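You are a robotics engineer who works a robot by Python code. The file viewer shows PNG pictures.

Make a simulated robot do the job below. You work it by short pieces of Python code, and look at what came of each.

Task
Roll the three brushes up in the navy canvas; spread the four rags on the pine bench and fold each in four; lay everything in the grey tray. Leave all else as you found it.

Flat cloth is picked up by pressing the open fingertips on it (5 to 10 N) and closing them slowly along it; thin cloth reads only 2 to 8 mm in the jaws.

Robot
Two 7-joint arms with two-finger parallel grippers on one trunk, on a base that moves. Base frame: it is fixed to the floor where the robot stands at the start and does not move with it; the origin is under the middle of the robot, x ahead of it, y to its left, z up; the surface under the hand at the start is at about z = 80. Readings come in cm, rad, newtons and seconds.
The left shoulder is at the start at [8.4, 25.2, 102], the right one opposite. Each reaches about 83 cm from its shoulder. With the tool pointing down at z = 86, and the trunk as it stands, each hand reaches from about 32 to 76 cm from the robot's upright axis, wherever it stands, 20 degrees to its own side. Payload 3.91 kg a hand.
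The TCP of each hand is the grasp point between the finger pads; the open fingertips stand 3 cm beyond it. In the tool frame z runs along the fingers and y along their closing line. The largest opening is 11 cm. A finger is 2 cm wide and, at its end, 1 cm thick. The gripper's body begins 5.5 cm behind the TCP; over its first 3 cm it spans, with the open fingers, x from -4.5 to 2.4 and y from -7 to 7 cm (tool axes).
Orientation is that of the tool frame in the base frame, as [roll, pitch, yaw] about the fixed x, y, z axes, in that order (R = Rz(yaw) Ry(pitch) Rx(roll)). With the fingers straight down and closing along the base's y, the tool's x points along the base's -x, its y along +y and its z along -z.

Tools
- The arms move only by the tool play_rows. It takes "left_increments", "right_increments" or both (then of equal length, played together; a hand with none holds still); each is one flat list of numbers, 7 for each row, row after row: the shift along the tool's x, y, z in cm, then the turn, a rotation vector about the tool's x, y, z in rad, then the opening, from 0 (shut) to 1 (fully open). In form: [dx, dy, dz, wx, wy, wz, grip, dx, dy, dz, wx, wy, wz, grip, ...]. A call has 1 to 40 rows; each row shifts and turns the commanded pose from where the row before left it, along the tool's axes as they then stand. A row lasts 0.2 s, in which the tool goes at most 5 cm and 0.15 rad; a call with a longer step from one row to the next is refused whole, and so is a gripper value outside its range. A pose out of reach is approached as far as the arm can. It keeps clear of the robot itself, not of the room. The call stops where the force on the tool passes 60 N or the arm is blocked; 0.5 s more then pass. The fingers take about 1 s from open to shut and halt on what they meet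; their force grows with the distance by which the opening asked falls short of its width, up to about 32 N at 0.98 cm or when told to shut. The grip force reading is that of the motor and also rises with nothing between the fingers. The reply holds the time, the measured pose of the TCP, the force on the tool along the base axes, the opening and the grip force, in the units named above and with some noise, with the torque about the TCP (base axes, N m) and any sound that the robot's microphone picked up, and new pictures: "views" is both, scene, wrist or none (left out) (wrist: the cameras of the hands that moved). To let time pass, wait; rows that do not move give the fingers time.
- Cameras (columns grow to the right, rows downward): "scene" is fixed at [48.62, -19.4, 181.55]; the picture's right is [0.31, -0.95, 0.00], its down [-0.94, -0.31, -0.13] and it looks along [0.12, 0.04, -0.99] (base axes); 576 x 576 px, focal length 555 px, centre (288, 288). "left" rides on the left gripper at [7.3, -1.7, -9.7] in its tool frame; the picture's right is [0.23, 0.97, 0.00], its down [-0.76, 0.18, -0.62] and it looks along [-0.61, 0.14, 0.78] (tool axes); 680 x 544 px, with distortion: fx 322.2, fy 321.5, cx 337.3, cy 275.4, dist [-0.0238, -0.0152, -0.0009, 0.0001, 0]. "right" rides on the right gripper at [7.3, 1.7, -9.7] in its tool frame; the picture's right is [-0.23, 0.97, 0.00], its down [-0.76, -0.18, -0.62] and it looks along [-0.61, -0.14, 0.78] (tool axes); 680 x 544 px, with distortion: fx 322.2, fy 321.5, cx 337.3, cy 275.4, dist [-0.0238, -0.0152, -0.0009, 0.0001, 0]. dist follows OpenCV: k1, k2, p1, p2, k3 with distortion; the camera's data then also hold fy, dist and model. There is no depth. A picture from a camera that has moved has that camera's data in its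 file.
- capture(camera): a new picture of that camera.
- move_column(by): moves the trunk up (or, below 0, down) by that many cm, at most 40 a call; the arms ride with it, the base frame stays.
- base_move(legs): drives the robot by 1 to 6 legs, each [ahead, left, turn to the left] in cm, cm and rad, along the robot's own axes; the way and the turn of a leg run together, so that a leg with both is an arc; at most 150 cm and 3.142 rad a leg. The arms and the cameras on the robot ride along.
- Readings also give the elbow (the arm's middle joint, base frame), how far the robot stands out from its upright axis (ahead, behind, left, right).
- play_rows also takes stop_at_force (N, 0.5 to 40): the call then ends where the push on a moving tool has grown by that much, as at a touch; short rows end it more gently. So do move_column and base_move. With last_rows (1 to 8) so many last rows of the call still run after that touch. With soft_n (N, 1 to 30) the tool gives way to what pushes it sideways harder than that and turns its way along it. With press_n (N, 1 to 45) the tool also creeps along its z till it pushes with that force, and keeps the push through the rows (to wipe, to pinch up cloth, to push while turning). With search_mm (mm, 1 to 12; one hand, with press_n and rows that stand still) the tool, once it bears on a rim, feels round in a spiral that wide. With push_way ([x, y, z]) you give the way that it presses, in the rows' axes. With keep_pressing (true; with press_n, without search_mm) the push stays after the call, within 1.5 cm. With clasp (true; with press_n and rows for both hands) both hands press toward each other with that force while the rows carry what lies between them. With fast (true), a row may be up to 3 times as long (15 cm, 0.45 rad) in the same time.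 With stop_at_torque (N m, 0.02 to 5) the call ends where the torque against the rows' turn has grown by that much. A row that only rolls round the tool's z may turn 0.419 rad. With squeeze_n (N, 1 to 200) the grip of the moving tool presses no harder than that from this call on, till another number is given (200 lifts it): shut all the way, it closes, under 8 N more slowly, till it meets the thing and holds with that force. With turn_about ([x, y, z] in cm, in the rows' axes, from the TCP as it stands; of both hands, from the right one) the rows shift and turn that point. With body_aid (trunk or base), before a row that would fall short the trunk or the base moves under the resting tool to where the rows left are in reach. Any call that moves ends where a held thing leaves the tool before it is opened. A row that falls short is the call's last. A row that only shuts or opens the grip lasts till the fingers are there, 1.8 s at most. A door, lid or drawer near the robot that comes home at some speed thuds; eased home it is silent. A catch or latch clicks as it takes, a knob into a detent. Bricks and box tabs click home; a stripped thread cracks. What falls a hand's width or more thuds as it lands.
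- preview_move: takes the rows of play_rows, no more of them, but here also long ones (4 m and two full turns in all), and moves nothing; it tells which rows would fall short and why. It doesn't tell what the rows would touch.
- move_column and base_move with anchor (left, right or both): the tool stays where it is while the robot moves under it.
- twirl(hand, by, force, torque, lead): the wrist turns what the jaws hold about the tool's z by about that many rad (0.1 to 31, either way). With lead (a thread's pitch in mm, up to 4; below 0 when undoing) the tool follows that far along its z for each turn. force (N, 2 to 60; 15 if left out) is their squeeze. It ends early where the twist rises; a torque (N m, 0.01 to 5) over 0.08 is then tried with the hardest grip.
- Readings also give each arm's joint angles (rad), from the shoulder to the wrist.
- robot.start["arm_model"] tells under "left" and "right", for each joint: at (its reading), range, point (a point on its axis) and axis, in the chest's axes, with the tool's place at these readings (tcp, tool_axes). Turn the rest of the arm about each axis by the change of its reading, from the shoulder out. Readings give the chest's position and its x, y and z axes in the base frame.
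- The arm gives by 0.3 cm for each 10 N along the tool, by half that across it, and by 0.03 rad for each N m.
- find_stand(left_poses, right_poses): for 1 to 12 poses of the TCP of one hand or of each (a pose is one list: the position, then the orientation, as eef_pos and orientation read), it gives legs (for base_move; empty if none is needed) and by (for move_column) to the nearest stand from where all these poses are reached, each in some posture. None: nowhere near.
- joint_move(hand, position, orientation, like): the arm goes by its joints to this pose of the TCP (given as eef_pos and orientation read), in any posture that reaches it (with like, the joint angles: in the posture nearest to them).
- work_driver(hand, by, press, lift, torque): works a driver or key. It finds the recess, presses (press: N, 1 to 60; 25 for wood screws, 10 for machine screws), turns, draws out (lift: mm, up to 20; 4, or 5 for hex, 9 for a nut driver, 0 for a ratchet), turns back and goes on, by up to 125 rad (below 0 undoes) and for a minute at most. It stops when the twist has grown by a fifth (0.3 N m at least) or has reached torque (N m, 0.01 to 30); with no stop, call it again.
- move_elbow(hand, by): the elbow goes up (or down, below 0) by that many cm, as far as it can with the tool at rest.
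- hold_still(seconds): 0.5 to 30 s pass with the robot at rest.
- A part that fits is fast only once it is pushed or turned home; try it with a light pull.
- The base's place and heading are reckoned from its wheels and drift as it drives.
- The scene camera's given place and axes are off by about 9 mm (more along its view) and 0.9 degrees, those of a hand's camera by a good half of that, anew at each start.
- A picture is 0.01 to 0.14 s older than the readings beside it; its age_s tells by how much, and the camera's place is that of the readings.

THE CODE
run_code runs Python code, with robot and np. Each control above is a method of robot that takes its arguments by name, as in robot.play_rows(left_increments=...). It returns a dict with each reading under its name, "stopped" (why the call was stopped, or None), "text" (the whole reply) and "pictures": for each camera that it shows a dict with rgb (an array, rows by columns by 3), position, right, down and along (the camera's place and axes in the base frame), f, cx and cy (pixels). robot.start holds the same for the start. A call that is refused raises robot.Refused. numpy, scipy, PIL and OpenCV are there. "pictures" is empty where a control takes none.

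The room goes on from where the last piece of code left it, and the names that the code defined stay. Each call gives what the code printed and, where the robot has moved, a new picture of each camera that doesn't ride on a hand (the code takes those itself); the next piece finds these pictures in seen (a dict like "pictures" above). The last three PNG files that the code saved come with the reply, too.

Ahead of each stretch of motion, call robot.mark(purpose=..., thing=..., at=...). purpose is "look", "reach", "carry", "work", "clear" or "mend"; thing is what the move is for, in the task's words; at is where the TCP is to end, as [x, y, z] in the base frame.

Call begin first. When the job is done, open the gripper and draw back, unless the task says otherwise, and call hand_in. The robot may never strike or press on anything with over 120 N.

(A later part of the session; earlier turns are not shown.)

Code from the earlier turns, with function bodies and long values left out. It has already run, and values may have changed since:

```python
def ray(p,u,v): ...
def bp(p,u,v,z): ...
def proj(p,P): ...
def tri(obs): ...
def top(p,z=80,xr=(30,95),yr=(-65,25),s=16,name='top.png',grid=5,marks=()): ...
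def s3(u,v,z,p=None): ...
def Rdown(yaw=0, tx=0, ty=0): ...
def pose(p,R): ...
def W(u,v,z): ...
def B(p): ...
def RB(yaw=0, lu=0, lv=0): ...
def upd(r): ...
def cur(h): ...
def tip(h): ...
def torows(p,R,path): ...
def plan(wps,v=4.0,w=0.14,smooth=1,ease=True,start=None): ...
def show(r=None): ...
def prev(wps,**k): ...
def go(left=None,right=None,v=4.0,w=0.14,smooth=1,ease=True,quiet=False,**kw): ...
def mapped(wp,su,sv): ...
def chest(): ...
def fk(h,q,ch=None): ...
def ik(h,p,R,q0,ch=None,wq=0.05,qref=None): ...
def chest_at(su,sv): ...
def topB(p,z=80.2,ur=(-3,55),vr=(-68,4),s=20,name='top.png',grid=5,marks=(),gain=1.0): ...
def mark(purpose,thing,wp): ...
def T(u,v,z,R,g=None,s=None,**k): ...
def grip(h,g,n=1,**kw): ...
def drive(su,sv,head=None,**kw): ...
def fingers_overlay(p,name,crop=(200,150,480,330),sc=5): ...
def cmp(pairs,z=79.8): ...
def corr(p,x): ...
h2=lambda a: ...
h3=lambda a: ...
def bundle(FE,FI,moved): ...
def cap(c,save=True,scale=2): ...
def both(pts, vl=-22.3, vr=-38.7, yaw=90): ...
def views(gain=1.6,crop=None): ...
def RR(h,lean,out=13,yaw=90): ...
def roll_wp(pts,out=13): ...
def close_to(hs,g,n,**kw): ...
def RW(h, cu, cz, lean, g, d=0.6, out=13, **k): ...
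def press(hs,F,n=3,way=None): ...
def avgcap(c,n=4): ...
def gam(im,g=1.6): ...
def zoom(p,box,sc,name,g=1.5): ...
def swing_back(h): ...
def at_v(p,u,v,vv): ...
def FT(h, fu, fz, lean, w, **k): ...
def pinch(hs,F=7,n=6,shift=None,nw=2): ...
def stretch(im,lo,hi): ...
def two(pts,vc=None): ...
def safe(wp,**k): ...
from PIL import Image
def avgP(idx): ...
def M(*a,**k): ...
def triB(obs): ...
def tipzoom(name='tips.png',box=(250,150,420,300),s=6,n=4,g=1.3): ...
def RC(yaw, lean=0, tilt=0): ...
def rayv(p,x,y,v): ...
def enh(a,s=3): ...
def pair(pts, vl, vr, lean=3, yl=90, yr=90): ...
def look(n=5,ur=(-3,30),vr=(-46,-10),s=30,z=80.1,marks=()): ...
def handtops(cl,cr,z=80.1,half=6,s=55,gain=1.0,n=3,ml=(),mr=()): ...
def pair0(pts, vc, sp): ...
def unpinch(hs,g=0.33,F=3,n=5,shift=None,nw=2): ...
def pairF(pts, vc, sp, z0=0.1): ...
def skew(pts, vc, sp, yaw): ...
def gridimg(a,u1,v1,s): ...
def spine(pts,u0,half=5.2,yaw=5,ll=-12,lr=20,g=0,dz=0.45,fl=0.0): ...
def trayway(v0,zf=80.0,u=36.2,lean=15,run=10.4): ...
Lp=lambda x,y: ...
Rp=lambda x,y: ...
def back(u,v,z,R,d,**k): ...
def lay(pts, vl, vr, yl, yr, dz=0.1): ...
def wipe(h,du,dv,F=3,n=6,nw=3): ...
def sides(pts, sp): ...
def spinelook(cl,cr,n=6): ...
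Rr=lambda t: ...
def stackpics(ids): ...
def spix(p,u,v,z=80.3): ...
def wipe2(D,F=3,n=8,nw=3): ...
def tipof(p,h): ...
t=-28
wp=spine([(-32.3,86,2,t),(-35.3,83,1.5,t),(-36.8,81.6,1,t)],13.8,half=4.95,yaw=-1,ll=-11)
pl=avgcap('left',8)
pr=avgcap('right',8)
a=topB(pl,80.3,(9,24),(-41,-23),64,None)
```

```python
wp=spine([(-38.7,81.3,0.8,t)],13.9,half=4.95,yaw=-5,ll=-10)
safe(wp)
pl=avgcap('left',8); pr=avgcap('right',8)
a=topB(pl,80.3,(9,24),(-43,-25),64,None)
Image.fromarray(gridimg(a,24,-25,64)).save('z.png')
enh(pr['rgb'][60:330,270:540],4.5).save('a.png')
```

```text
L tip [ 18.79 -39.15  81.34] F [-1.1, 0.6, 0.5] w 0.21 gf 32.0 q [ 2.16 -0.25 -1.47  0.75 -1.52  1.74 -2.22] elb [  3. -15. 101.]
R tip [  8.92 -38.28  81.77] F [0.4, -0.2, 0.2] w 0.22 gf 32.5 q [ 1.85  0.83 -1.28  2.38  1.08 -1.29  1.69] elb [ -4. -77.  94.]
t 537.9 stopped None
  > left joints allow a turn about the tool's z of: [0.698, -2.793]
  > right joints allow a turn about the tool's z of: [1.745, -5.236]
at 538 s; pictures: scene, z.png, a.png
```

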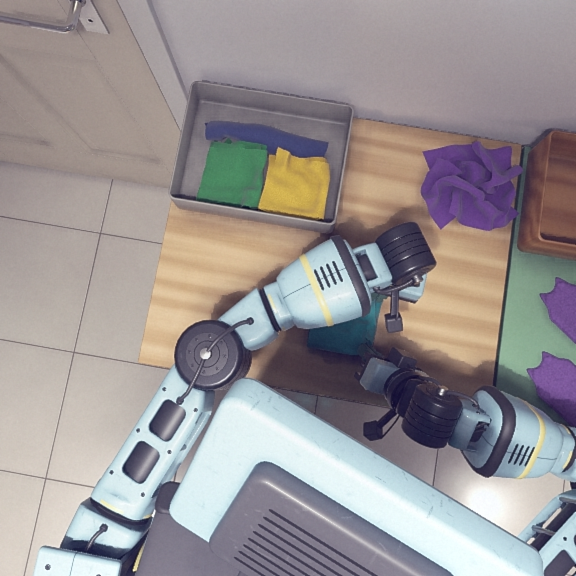

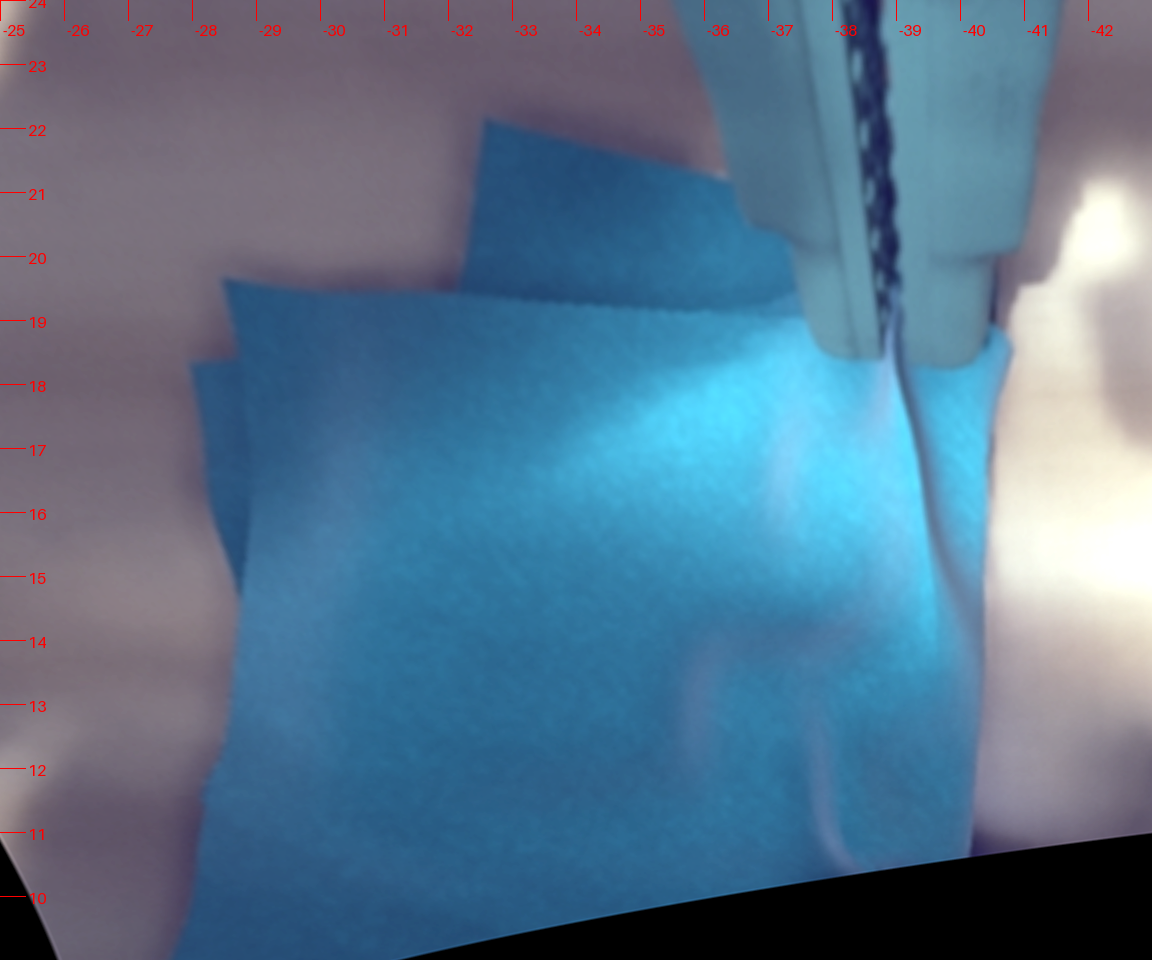

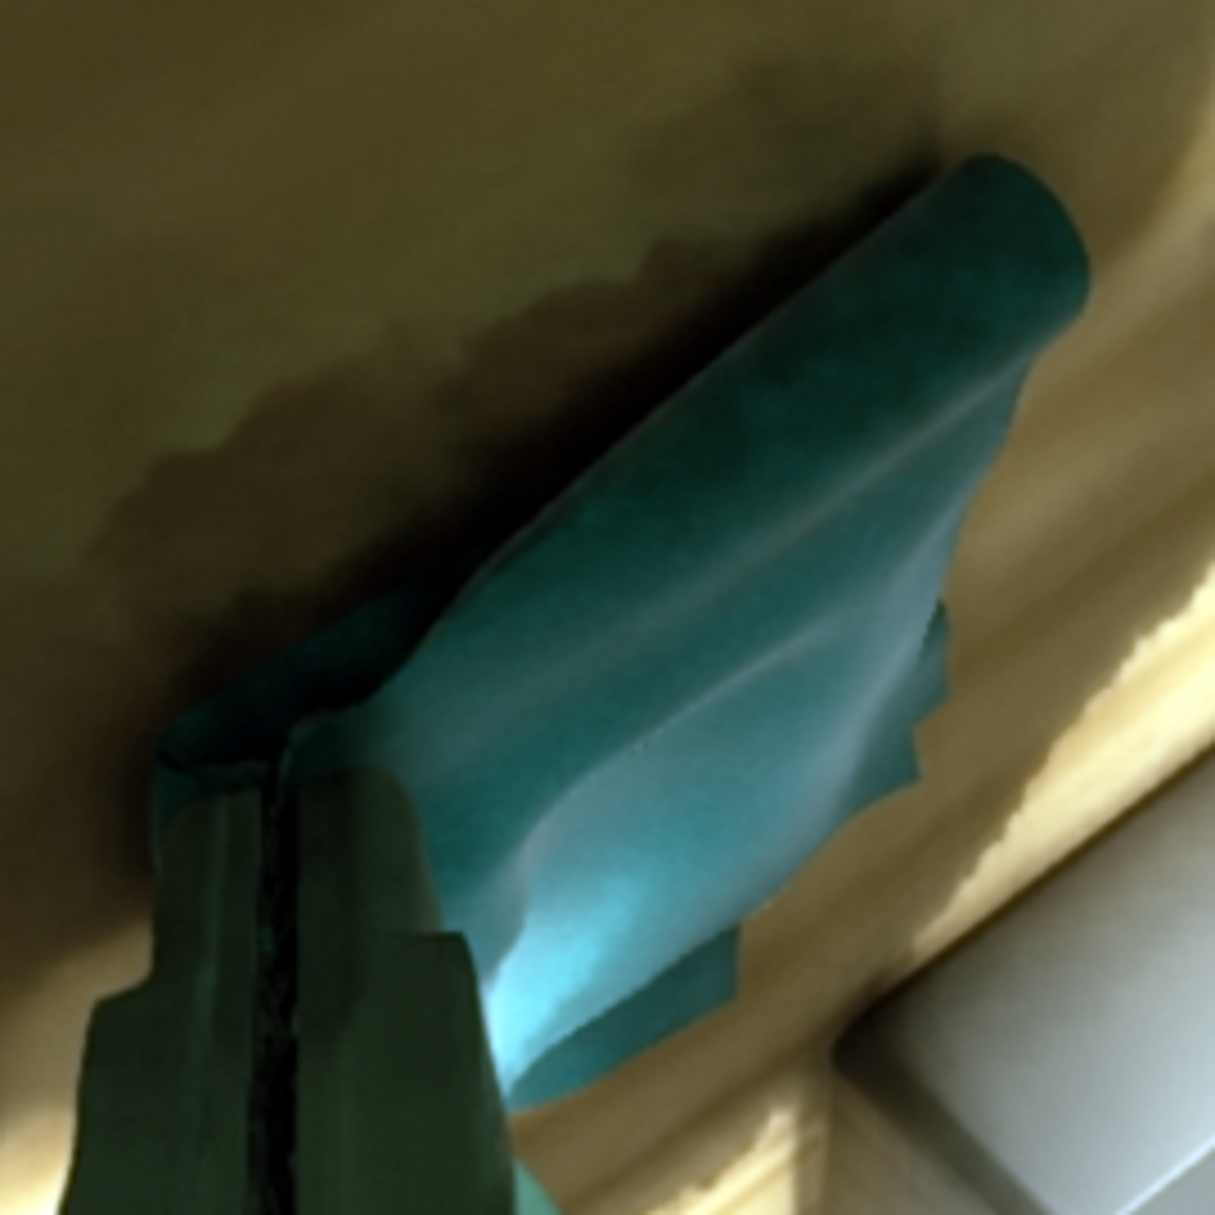

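```python
def spine2(pts,u0,half=4.95,yaw=0,ll=-11,lr=20,dz=0.45):
    # pts: (v,z,speed,left tilt,right tilt[,grip])
    L=[];R=[]
    for q in pts:
        v,z,s,tl,tr=q[:5]; g=q[5] if len(q)>5 else 0
        L+=spine([(v,z,s,tl,g)],u0,half,yaw,ll,lr,dz=dz,fl=1.0)['left']; R+=spine([(v,z,s,tr,g)],u0,half,yaw,ll,lr,dz=dz)['right']
    return {'left':L,'right':R}
for tr in (10,16,22):
    wp=spine2([(-38,86,2,6,-14),(-39.5,91,2,14,0),(-41,93.3,1.5,20,tr),(-39.5,91.3,1.5,20,tr),(-35.5,89.5,2,20,tr),(-31,86.2,2,20,tr),(-27.7,83,1.5,20,tr),(-26.2,81.6,1,20,tr)],13.8,yaw=-2)
    print(tr,prev(wp)[:300])
```

```text
10 every row is in reach
16 every row is in reach
22 every row is in reach
at 538 s; pictures: scene
```

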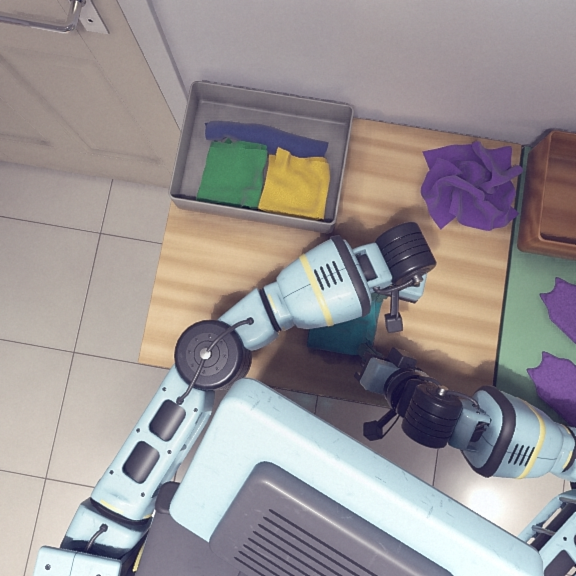

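```python
tr=22
wp=spine2([(-38,86,2,6,-14),(-39.5,91,2,14,4),(-41,93.3,1.5,20,tr)],13.8,yaw=-2)
mark('mend','teal rag',T(18.8,-26.4,81.6,RC(0,-12)))
safe(wp)
pl,pr=views()
```

```text
L tip [ 18.76 -41.21  93.22] F [-0.9, 0.1, 0.5] w 0.21 gf 31.8 q [ 2.25 -0.12 -1.24  0.88 -1.36  1.68 -2.15] elb [  4. -11. 105.]
R tip [  8.88 -40.85  93.72] F [0.2, 0.0, -0.3] w 0.21 gf 32.0 q [ 2.65  0.35 -1.68  2.04  1.67 -1.83  1.58] elb [  1. -63. 116.]
t 540.5 stopped None
  > left joints allow a turn about the tool's z of: [0.873, -5.236]
  > right joints allow a turn about the tool's z of: [1.396, -4.538]
at 541 s; pictures: scene, hands.png
```

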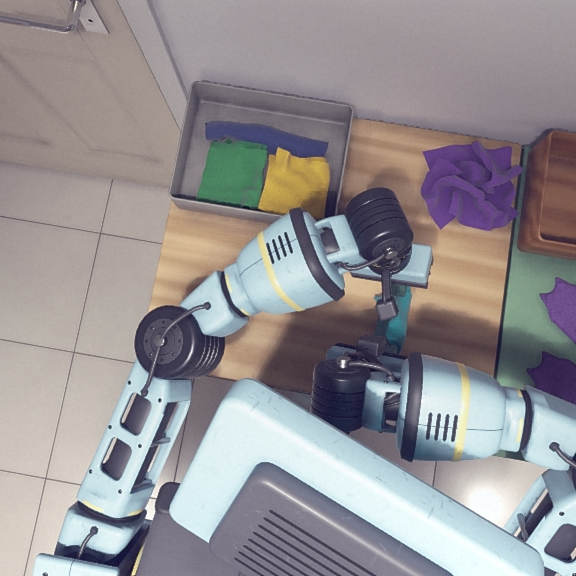

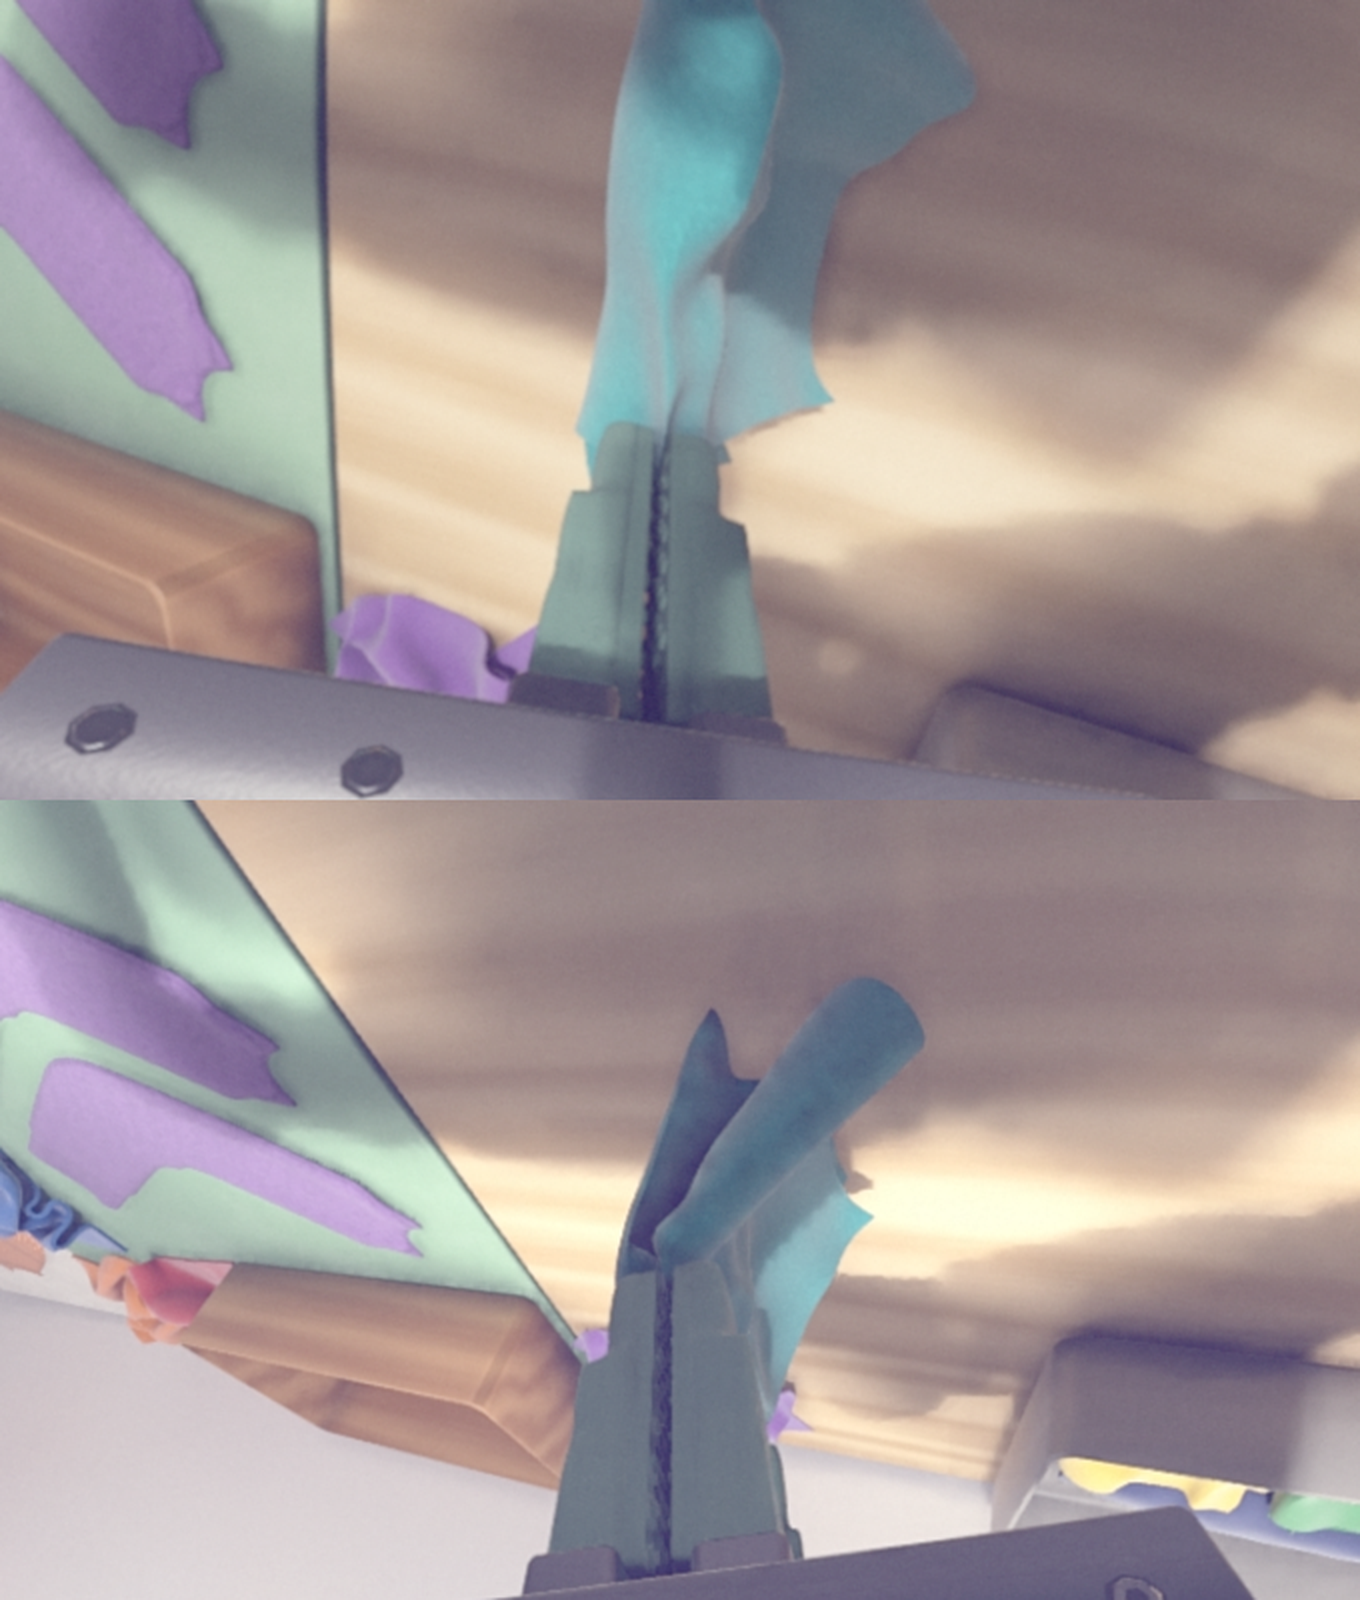

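```python
print('far corner',triB([(pl,416,200.5),(pr,437,208)]))
print('tube end',triB([(pl,487,48),(pr,462,120)]))
for z in (81,82,83): print(z,B(bp(pr,356,105,z)),B(bp(pr,435,90,z)))
enh(avgcap('left',6)['rgb'][0:280,250:510],4.5).save('a.png')
```

```text
far corner (array([ 18.47, -38.22,  82.26]), [0.05, 0.05])
tube end (array([  9.24, -36.73,  84.02]), [0.11, 0.11])
81 [  9.89 -43.87  81.  ] [  9.21 -38.54  81.  ]
82 [  9.27 -43.44  82.  ] [  8.63 -38.38  82.  ]
83 [  8.66 -43.02  83.  ] [  8.04 -38.22  83.  ]
at 542 s; pictures: a.png
```

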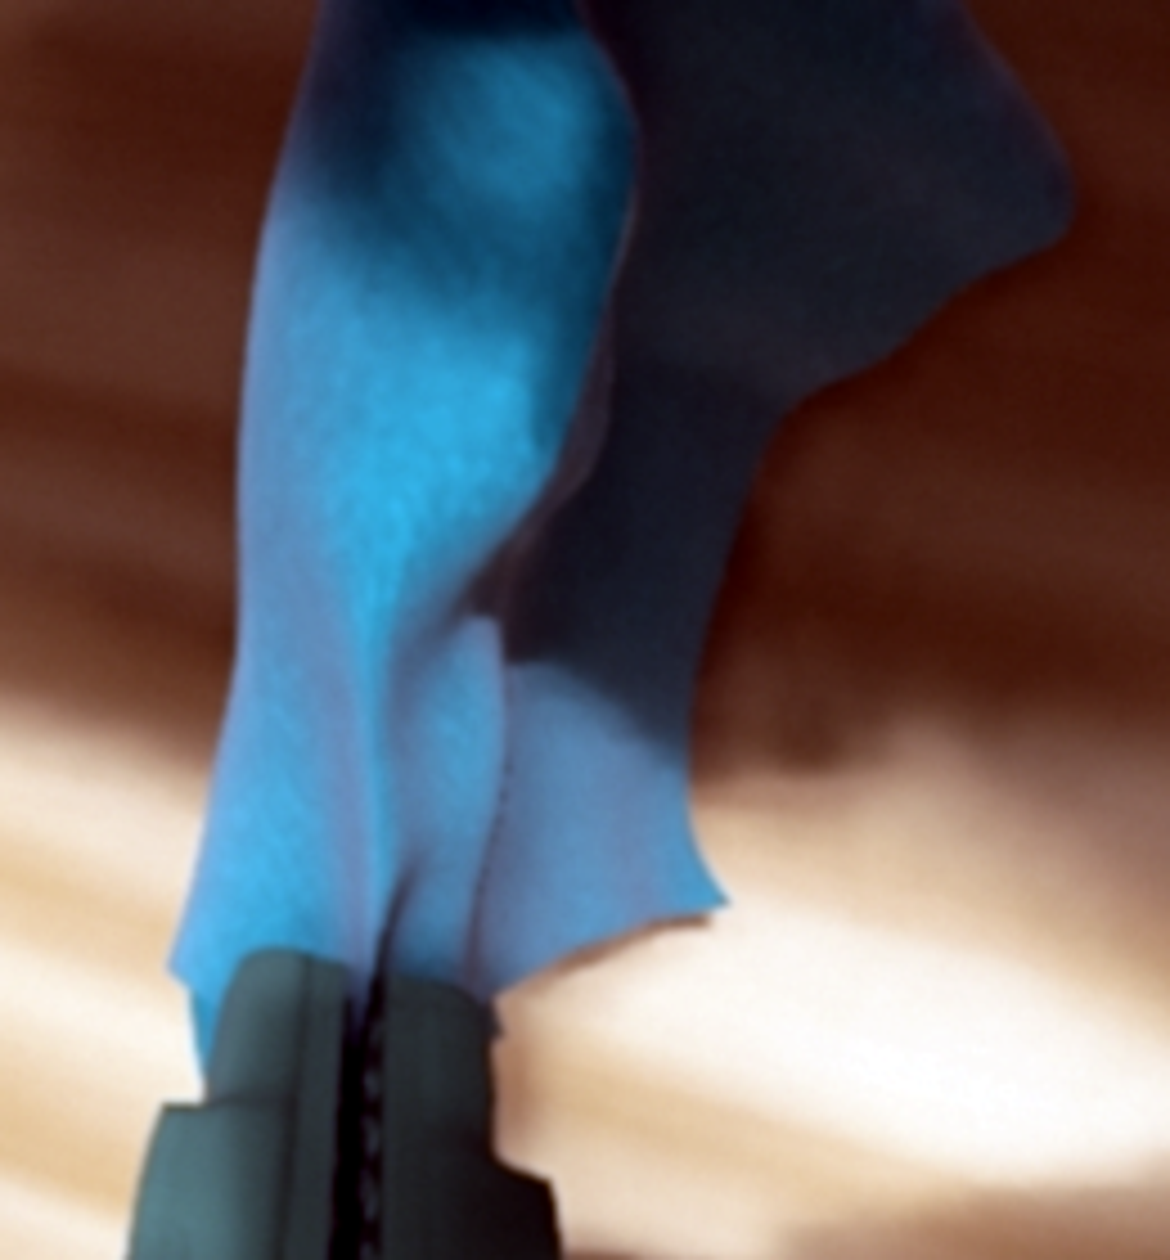

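```python
wp=spine2([(-40,91.1,1.5,22,tr),(-35.5,90.4,1.8,22,tr),(-32,88.3,1.8,22,tr)],13.8,yaw=-2)
safe(wp)
pl,pr=views()
```

```text
L tip [ 18.77 -32.09  88.32] F [-0.7, 0.4, 0.5] w 0.21 gf 32.1 q [ 2.1   0.2  -1.23  1.25 -1.38  1.63 -2.14] elb [  5.  -1. 100.]
R tip [  8.85 -31.79  88.79] F [0.3, 0.0, -0.3] w 0.21 gf 32.0 q [ 2.55  0.07 -1.72  1.85  1.62 -1.79  1.68] elb [  3. -54. 113.]
t 544.6 stopped None
  > left joints allow a turn about the tool's z of: [0.873, -5.76]
  > right joints allow a turn about the tool's z of: [1.222, -4.538]
at 545 s; pictures: scene, hands.png
```

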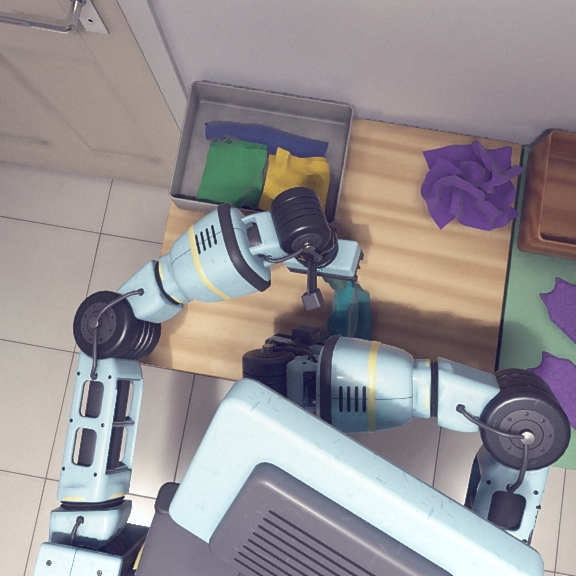

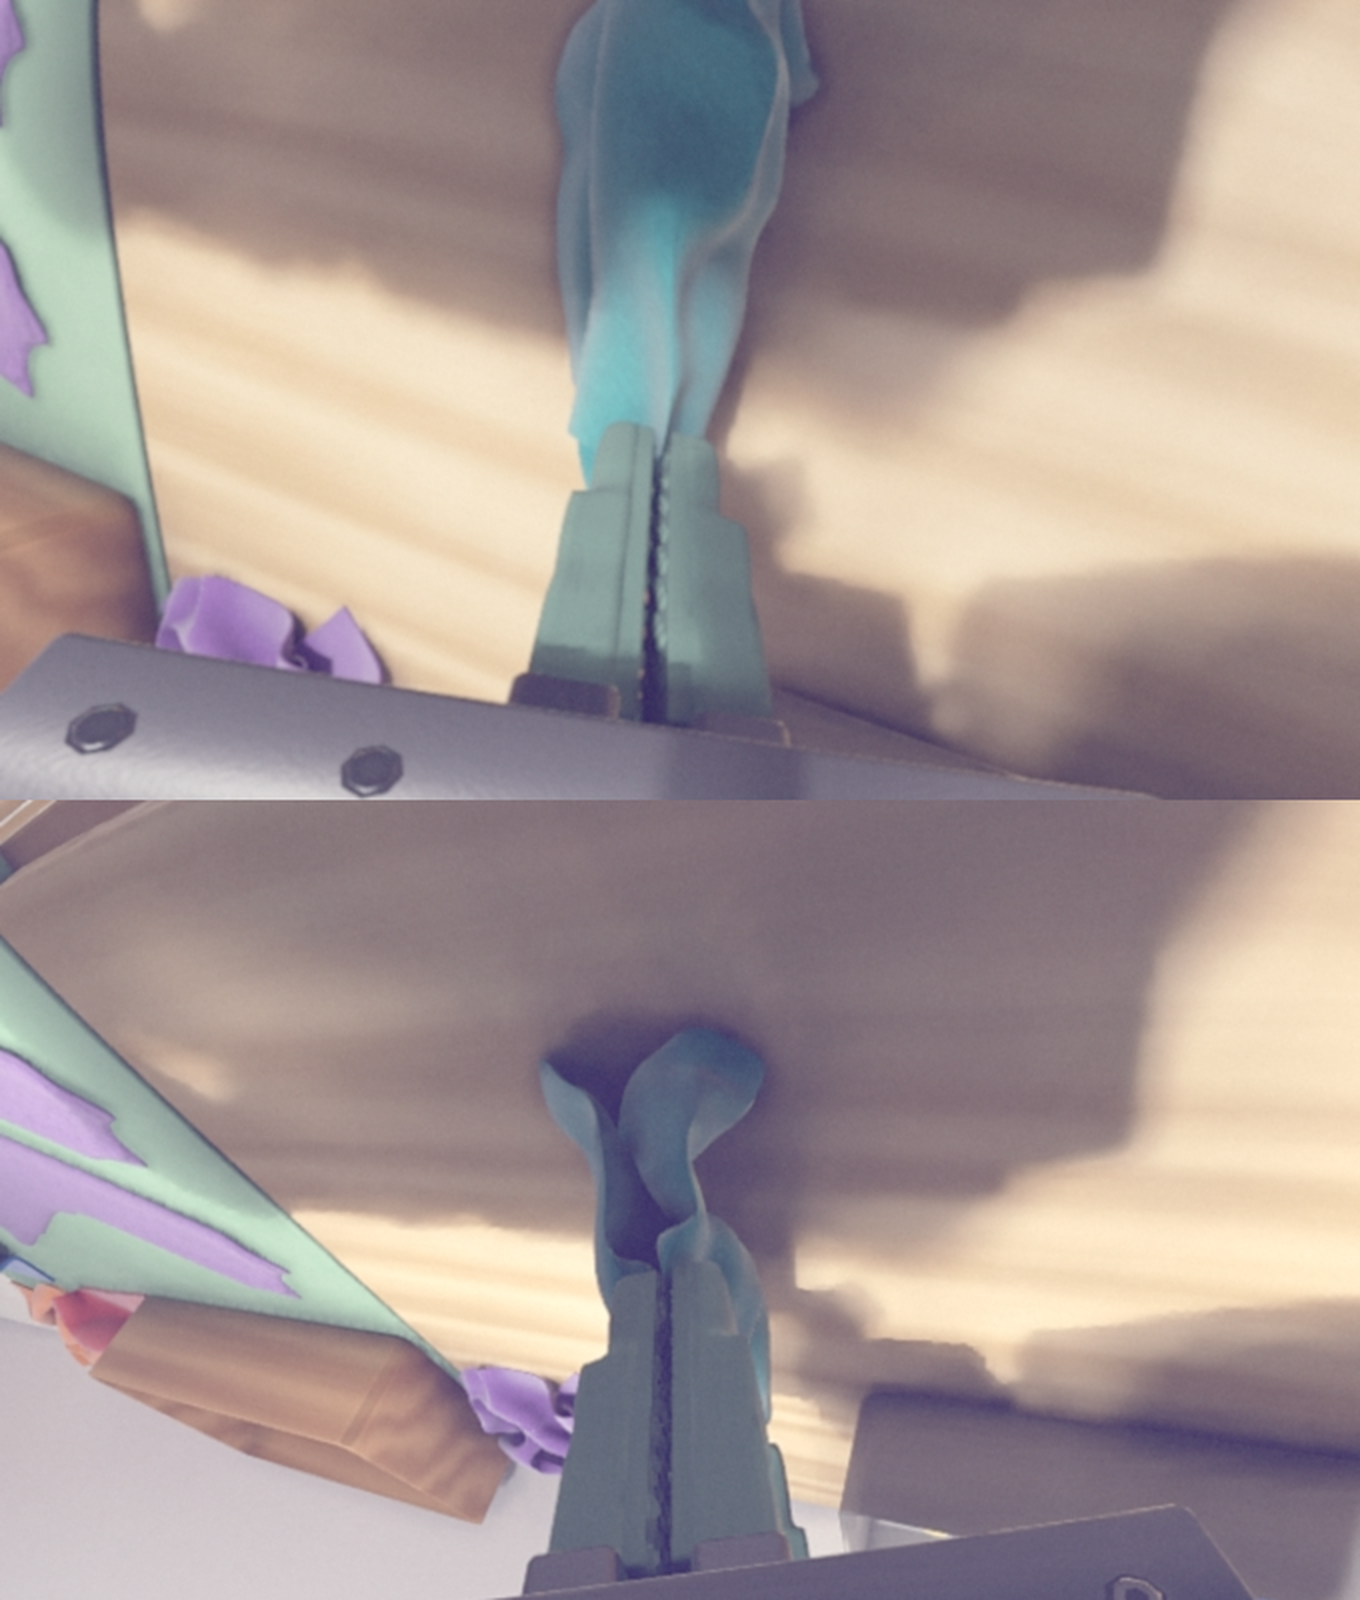

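```python
pr=avgcap('right',10); pl=avgcap('left',6); ps=avgcap('scene',8)
enh(pr['rgb'][90:300,240:420],6).save('a.png')
c=proj(ps,W(13,-35,82)); x,y=int(c[0]),int(c[1])
enh(ps['rgb'][y-45:y+45,x-45:x+45],12).save('b.png')
for q in [(382,137),(348,115),(272,130),(312,155)]: print(q,[B(bp(pr,*q,z)).round(1) for z in (80.1,82)])
print(triB([(pr,382,137),(pl,409,43)]))
```

```text
(382, 137) [array([  9.4, -31.9,  80.1]), array([  8. , -31.2,  82. ])]
(348, 115) [array([  7.9, -33.6,  80.1]), array([  6.7, -32.8,  82. ])]
(272, 130) [array([  8.6, -39.2,  80.1]), array([  7.3, -37.6,  82. ])]
(312, 155) [array([ 10.7, -37. ,  80.1]), array([  9.1, -35.7,  82. ])]
(array([  9.79, -32.12,  79.59]), [0.08, 0.08])
at 545 s; pictures: a.png, b.png
```

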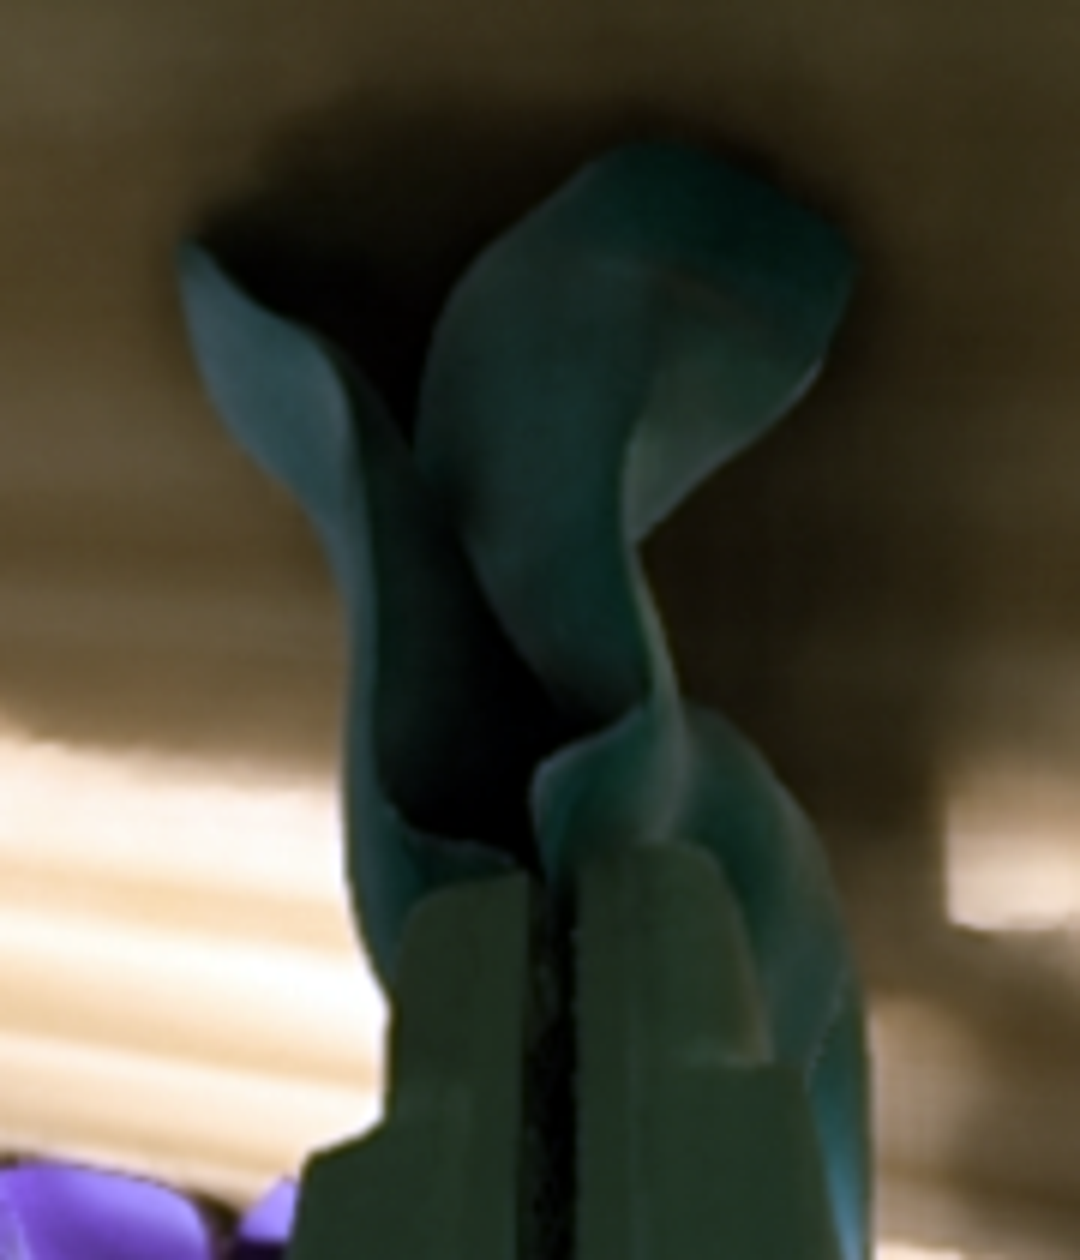

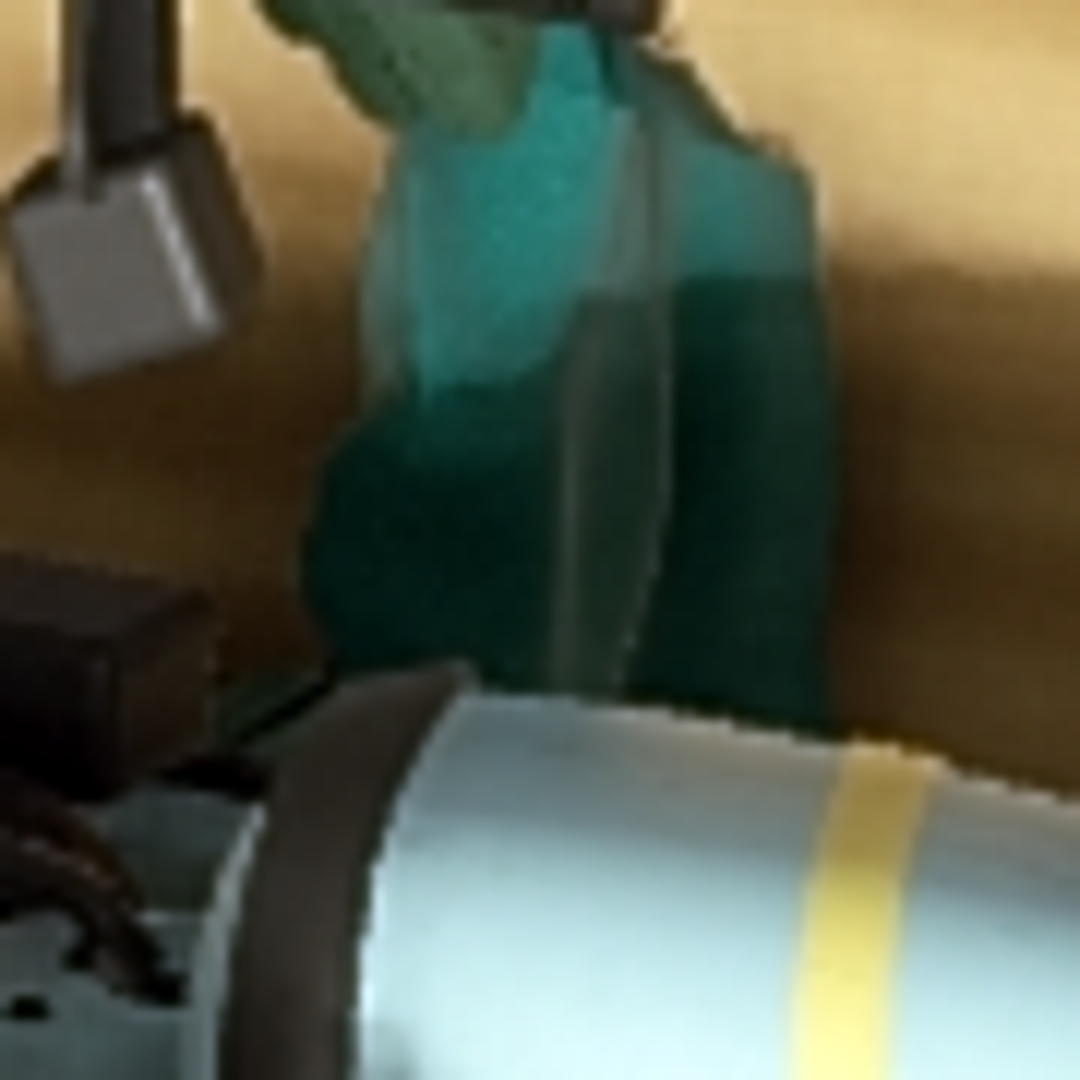

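```python
for trr in (22,15,8):
    print(trr,prev(spine2([(-27,89.7,1.2,22,trr),(-23,87,1.5,22,trr-6),(-20,83,1.5,22,trr-12),(-19,81.6,1,22,trr-14)],13.8,yaw=-2))[:200])
wp=spine2([(-30.5,89.5,1.0,22,22),(-27,89.5,1.0,22,22)],13.8,yaw=-2,dz=0.4)
safe(wp)
pr=avgcap('right',8); pl=avgcap('left',6)
Image.fromarray(np.hstack([np.array(enh(pr['rgb'][70:300,200:420],4)),np.array(enh(pl['rgb'][20:250,220:440],4))])).save('a.png')
```

```text
22 every row is in reach
15 every row is in reach
8 every row is in reach
L tip [ 18.81 -27.2   89.47] F [-1.2, 0.1, 0.7] w 0.21 gf 32.0 q [ 2.1   0.31 -1.2   1.33 -1.35  1.68 -2.16] elb [  4.   3. 100.]
R tip [  8.77 -26.76  89.96] F [0.2, -0.1, -0.3] w 0.21 gf 31.8 q [ 2.55 -0.07 -1.69  1.69  1.63 -1.81  1.66] elb [  3. -49. 113.]
t 546.7 stopped None
  > left joints allow a turn about the tool's z of: [0.873, -5.76]
  > right joints allow a turn about the tool's z of: [1.396, -4.538]
at 547 s; pictures: scene, a.png
```

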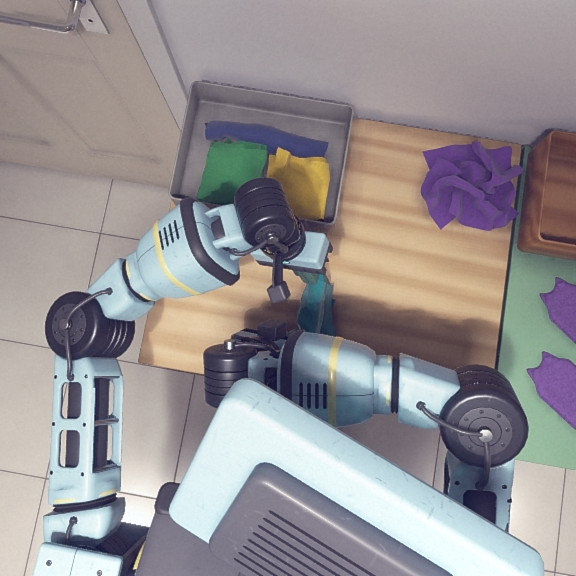

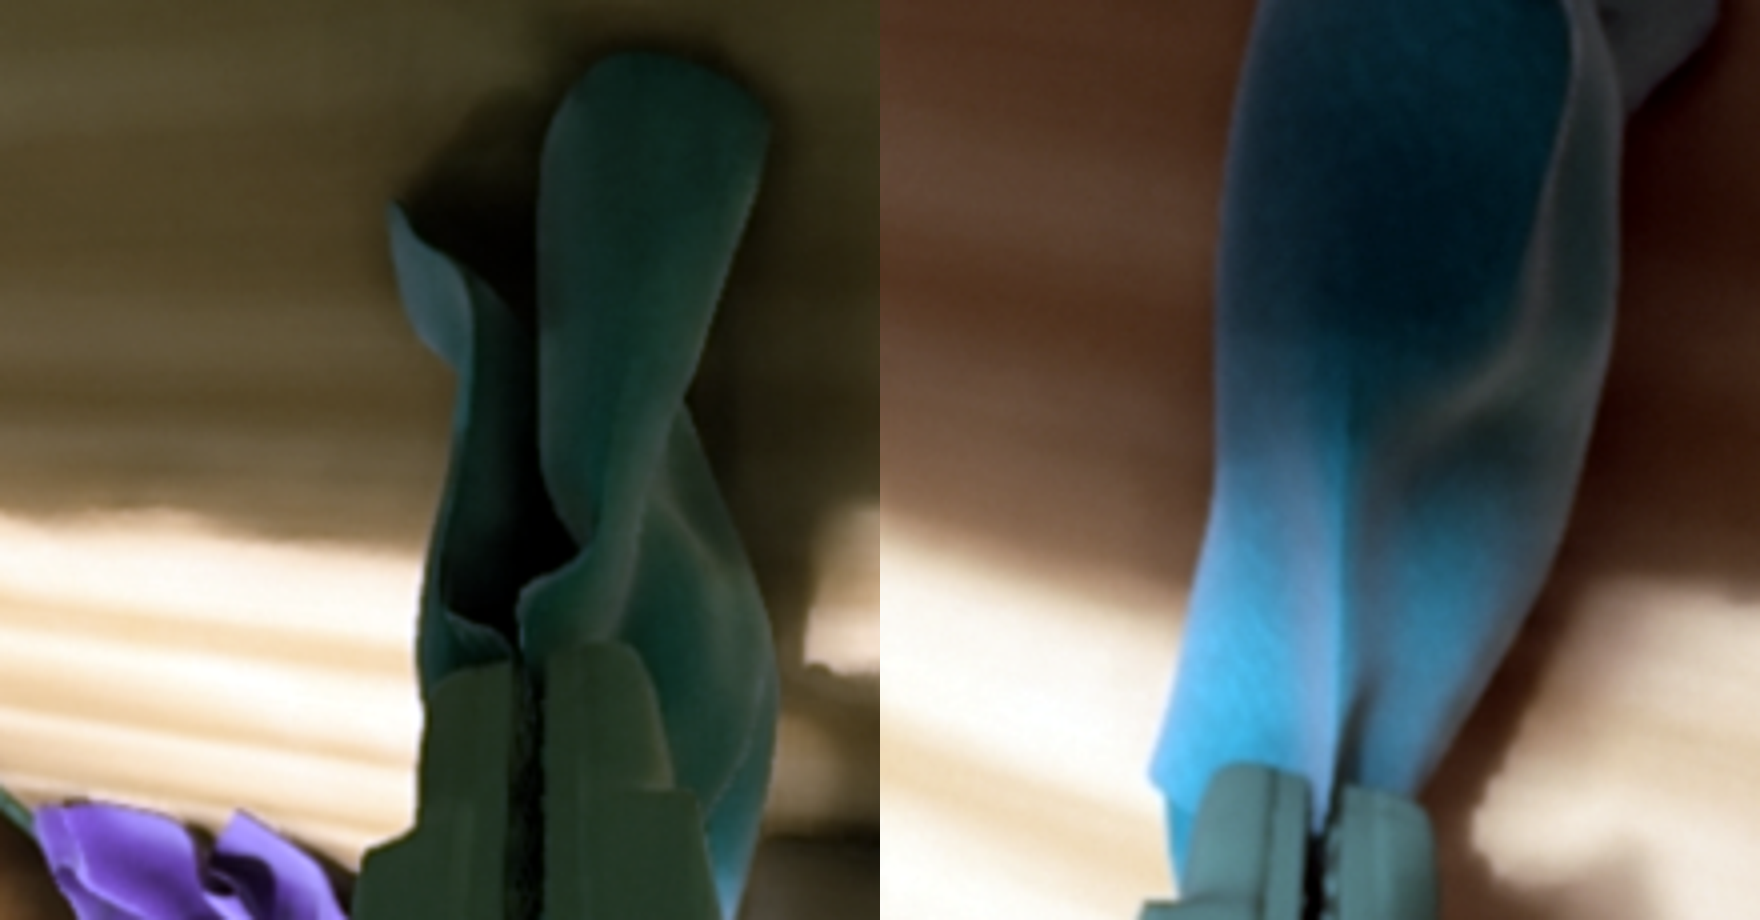

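```python
for q in [(392,100),(365,83),(298,121)]: print(q,[B(bp(pr,*q,z)).round(1) for z in (80.1,81)])
for trs in [(22,22,22,22),(22,18,14,12),(20,14,10,8),(16,10,4,0)]:
    print(trs,prev(spine2([(v,z,1.5,22,a) for (v,z),a in zip([(-23.5,88.6),(-20.5,86.3),(-18.3,83.2),(-17.3,81.6)],trs)],13.8,yaw=-2))[:160])
```

```text
(392, 100) [array([  7.9, -26.3,  80.1]), array([  7.3, -26.1,  81. ])]
(365, 83) [array([  6.8, -27.7,  80.1]), array([  6.3, -27.4,  81. ])]
(298, 121) [array([  8.9, -32.8,  80.1]), array([  8.3, -32.2,  81. ])]
(22, 22, 22, 22) right hand would fall short: row 4, 6, 7, 8, 9, 10, 11, 12 (row 4: the arm would meet the robot's body; short by 0.6 cm and 0.0 rad; no clear posture reaches th
(22, 18, 14, 12) right hand would fall short: row 4 (row 4: the arm would meet the robot's body; short by 0.6 cm and 0.0 rad; another posture of the arm reaches the last pose; w
(20, 14, 10, 8) every row is in reach
(16, 10, 4, 0) every row is in reach
at 547 s; pictures: scene
```

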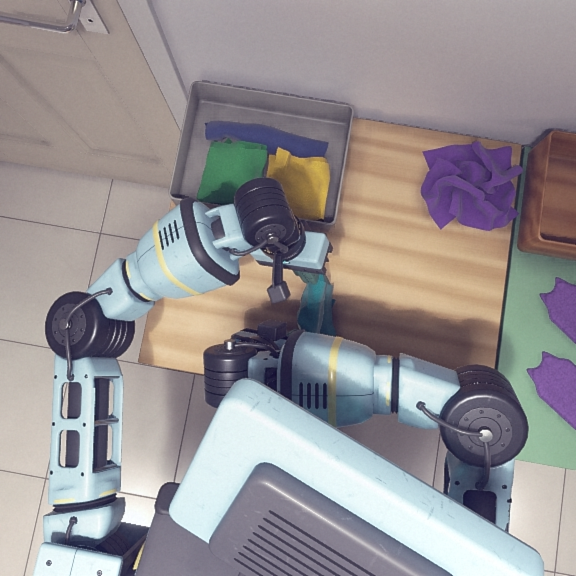

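```python
wp=spine2([(-23.5,88.7,1.5,22,19),(-21.5,87.3,1.5,22,15)],13.8,yaw=-2,dz=0.4)
safe(wp)
pr=avgcap('right',8); pl=avgcap('left',6)
Image.fromarray(np.hstack([np.array(enh(pr['rgb'][70:300,200:420],4)),np.array(enh(pl['rgb'][20:250,220:440],4))])).save('a.png')
```

```text
L tip [ 18.74 -21.63  87.32] F [-0.6, 0.4, 0.6] w 0.21 gf 31.7 q [ 2.05  0.45 -1.19  1.41 -1.35  1.69 -2.23] elb [ 3.  8. 99.]
R tip [  8.88 -21.4   87.65] F [-0.2, -0.1, -0.1] w 0.21 gf 31.9 q [ 2.47 -0.16 -1.66  1.58  1.56 -1.75  1.69] elb [  3. -46. 111.]
t 548.9 stopped None
  > left joints allow a turn about the tool's z of: [0.698, -5.76]
  > right joints allow a turn about the tool's z of: [1.222, -0.873]
at 549 s; pictures: scene, a.png
```

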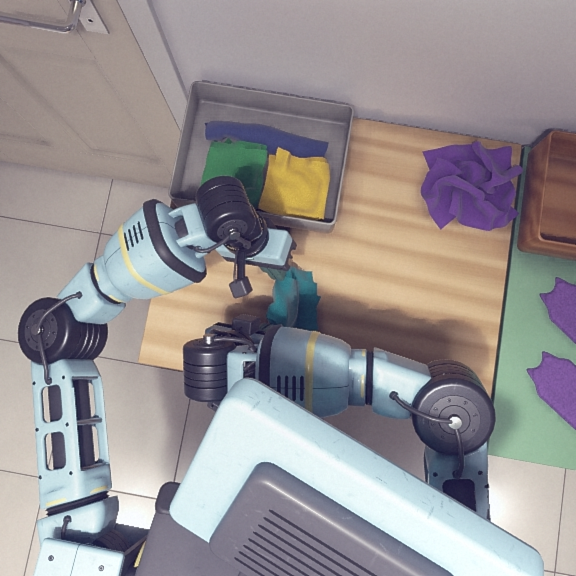

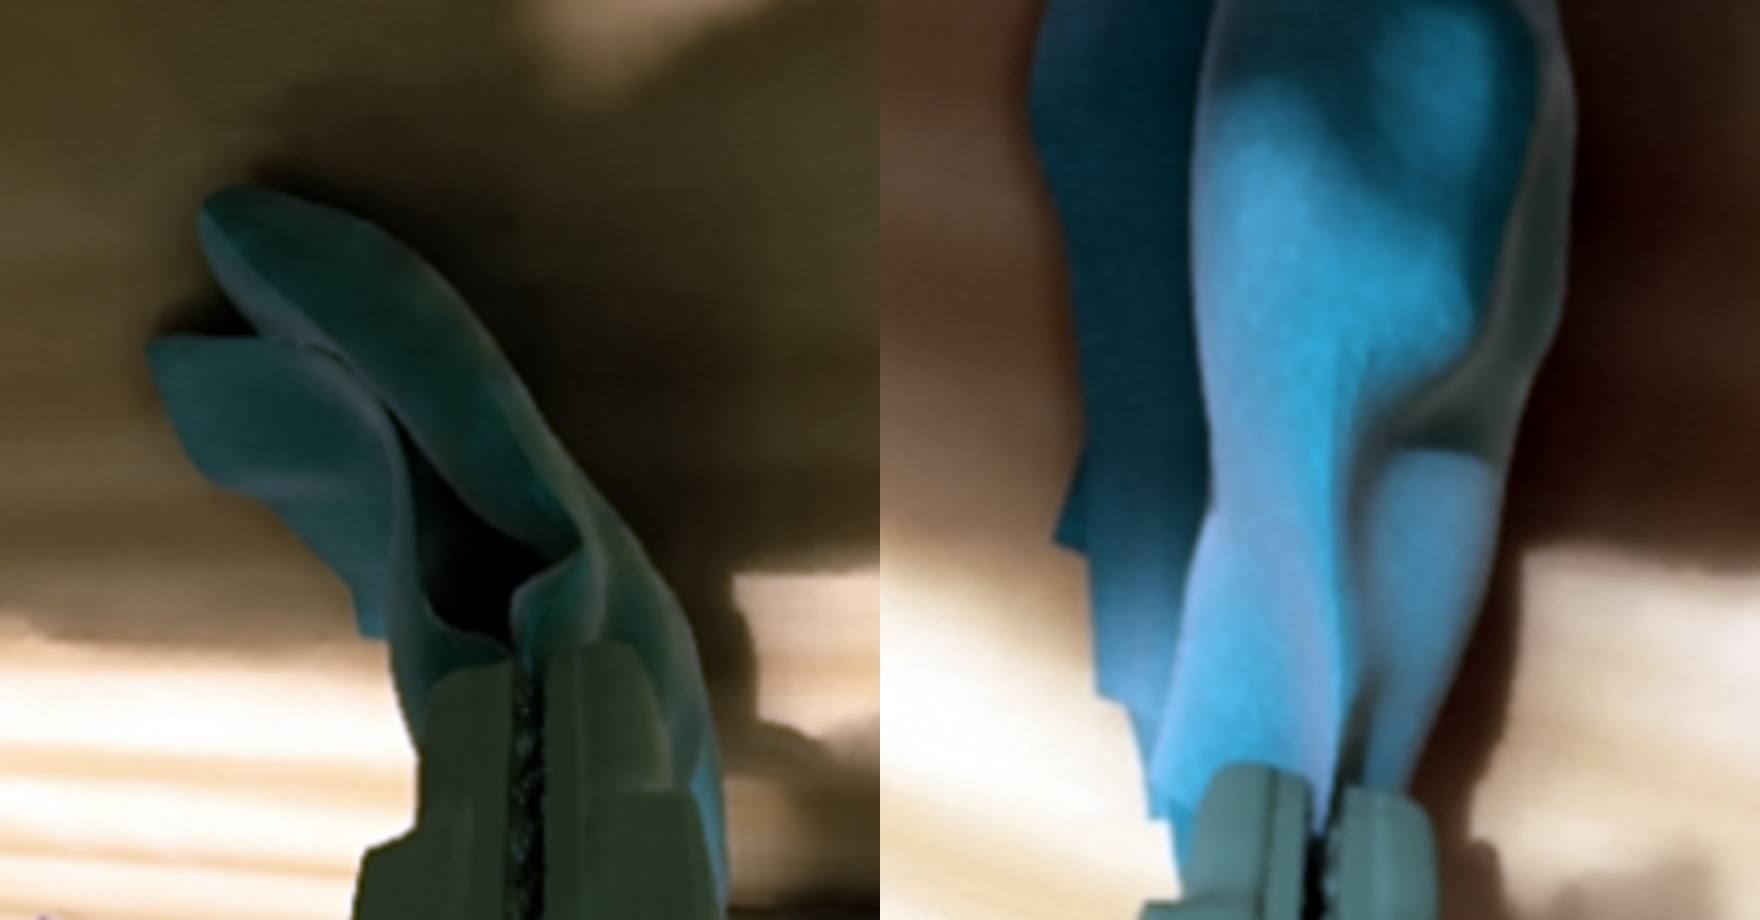

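```python
wp=spine2([(-19.7,85.4,1.5,22,12),(-18.1,83,1.5,22,10),(-17.4,81.7,1,22,8)],13.8,yaw=-2,dz=0.4)
safe(wp)
pr=avgcap('right',8); pl=avgcap('left',8)
a=topB(pl,80.4,(6,24),(-33,-13),56,None)
Image.fromarray(gridimg(a,24,-13,56)).save('z.png')
enh(pr['rgb'][70:340,120:420],4).save('a.png')
```

```text
L tip [ 18.7  -17.62  81.59] F [-0.3, 0.7, 0.5] w 0.21 gf 32.2 q [ 1.96  0.56 -1.23  1.46 -1.38  1.62 -2.32] elb [ 1. 11. 96.]
R tip [  8.91 -17.23  82.06] F [-0.1, 0.0, 0.0] w 0.21 gf 32.3 q [ 2.26 -0.21 -1.62  1.53  1.34 -1.71  1.75] elb [  4. -45. 104.]
t 551.0 stopped None
  > left joints allow a turn about the tool's z of: [0.698, -5.411]
  > right joints allow a turn about the tool's z of: [1.396, -0.175]
at 551 s; pictures: scene, z.png, a.png
```

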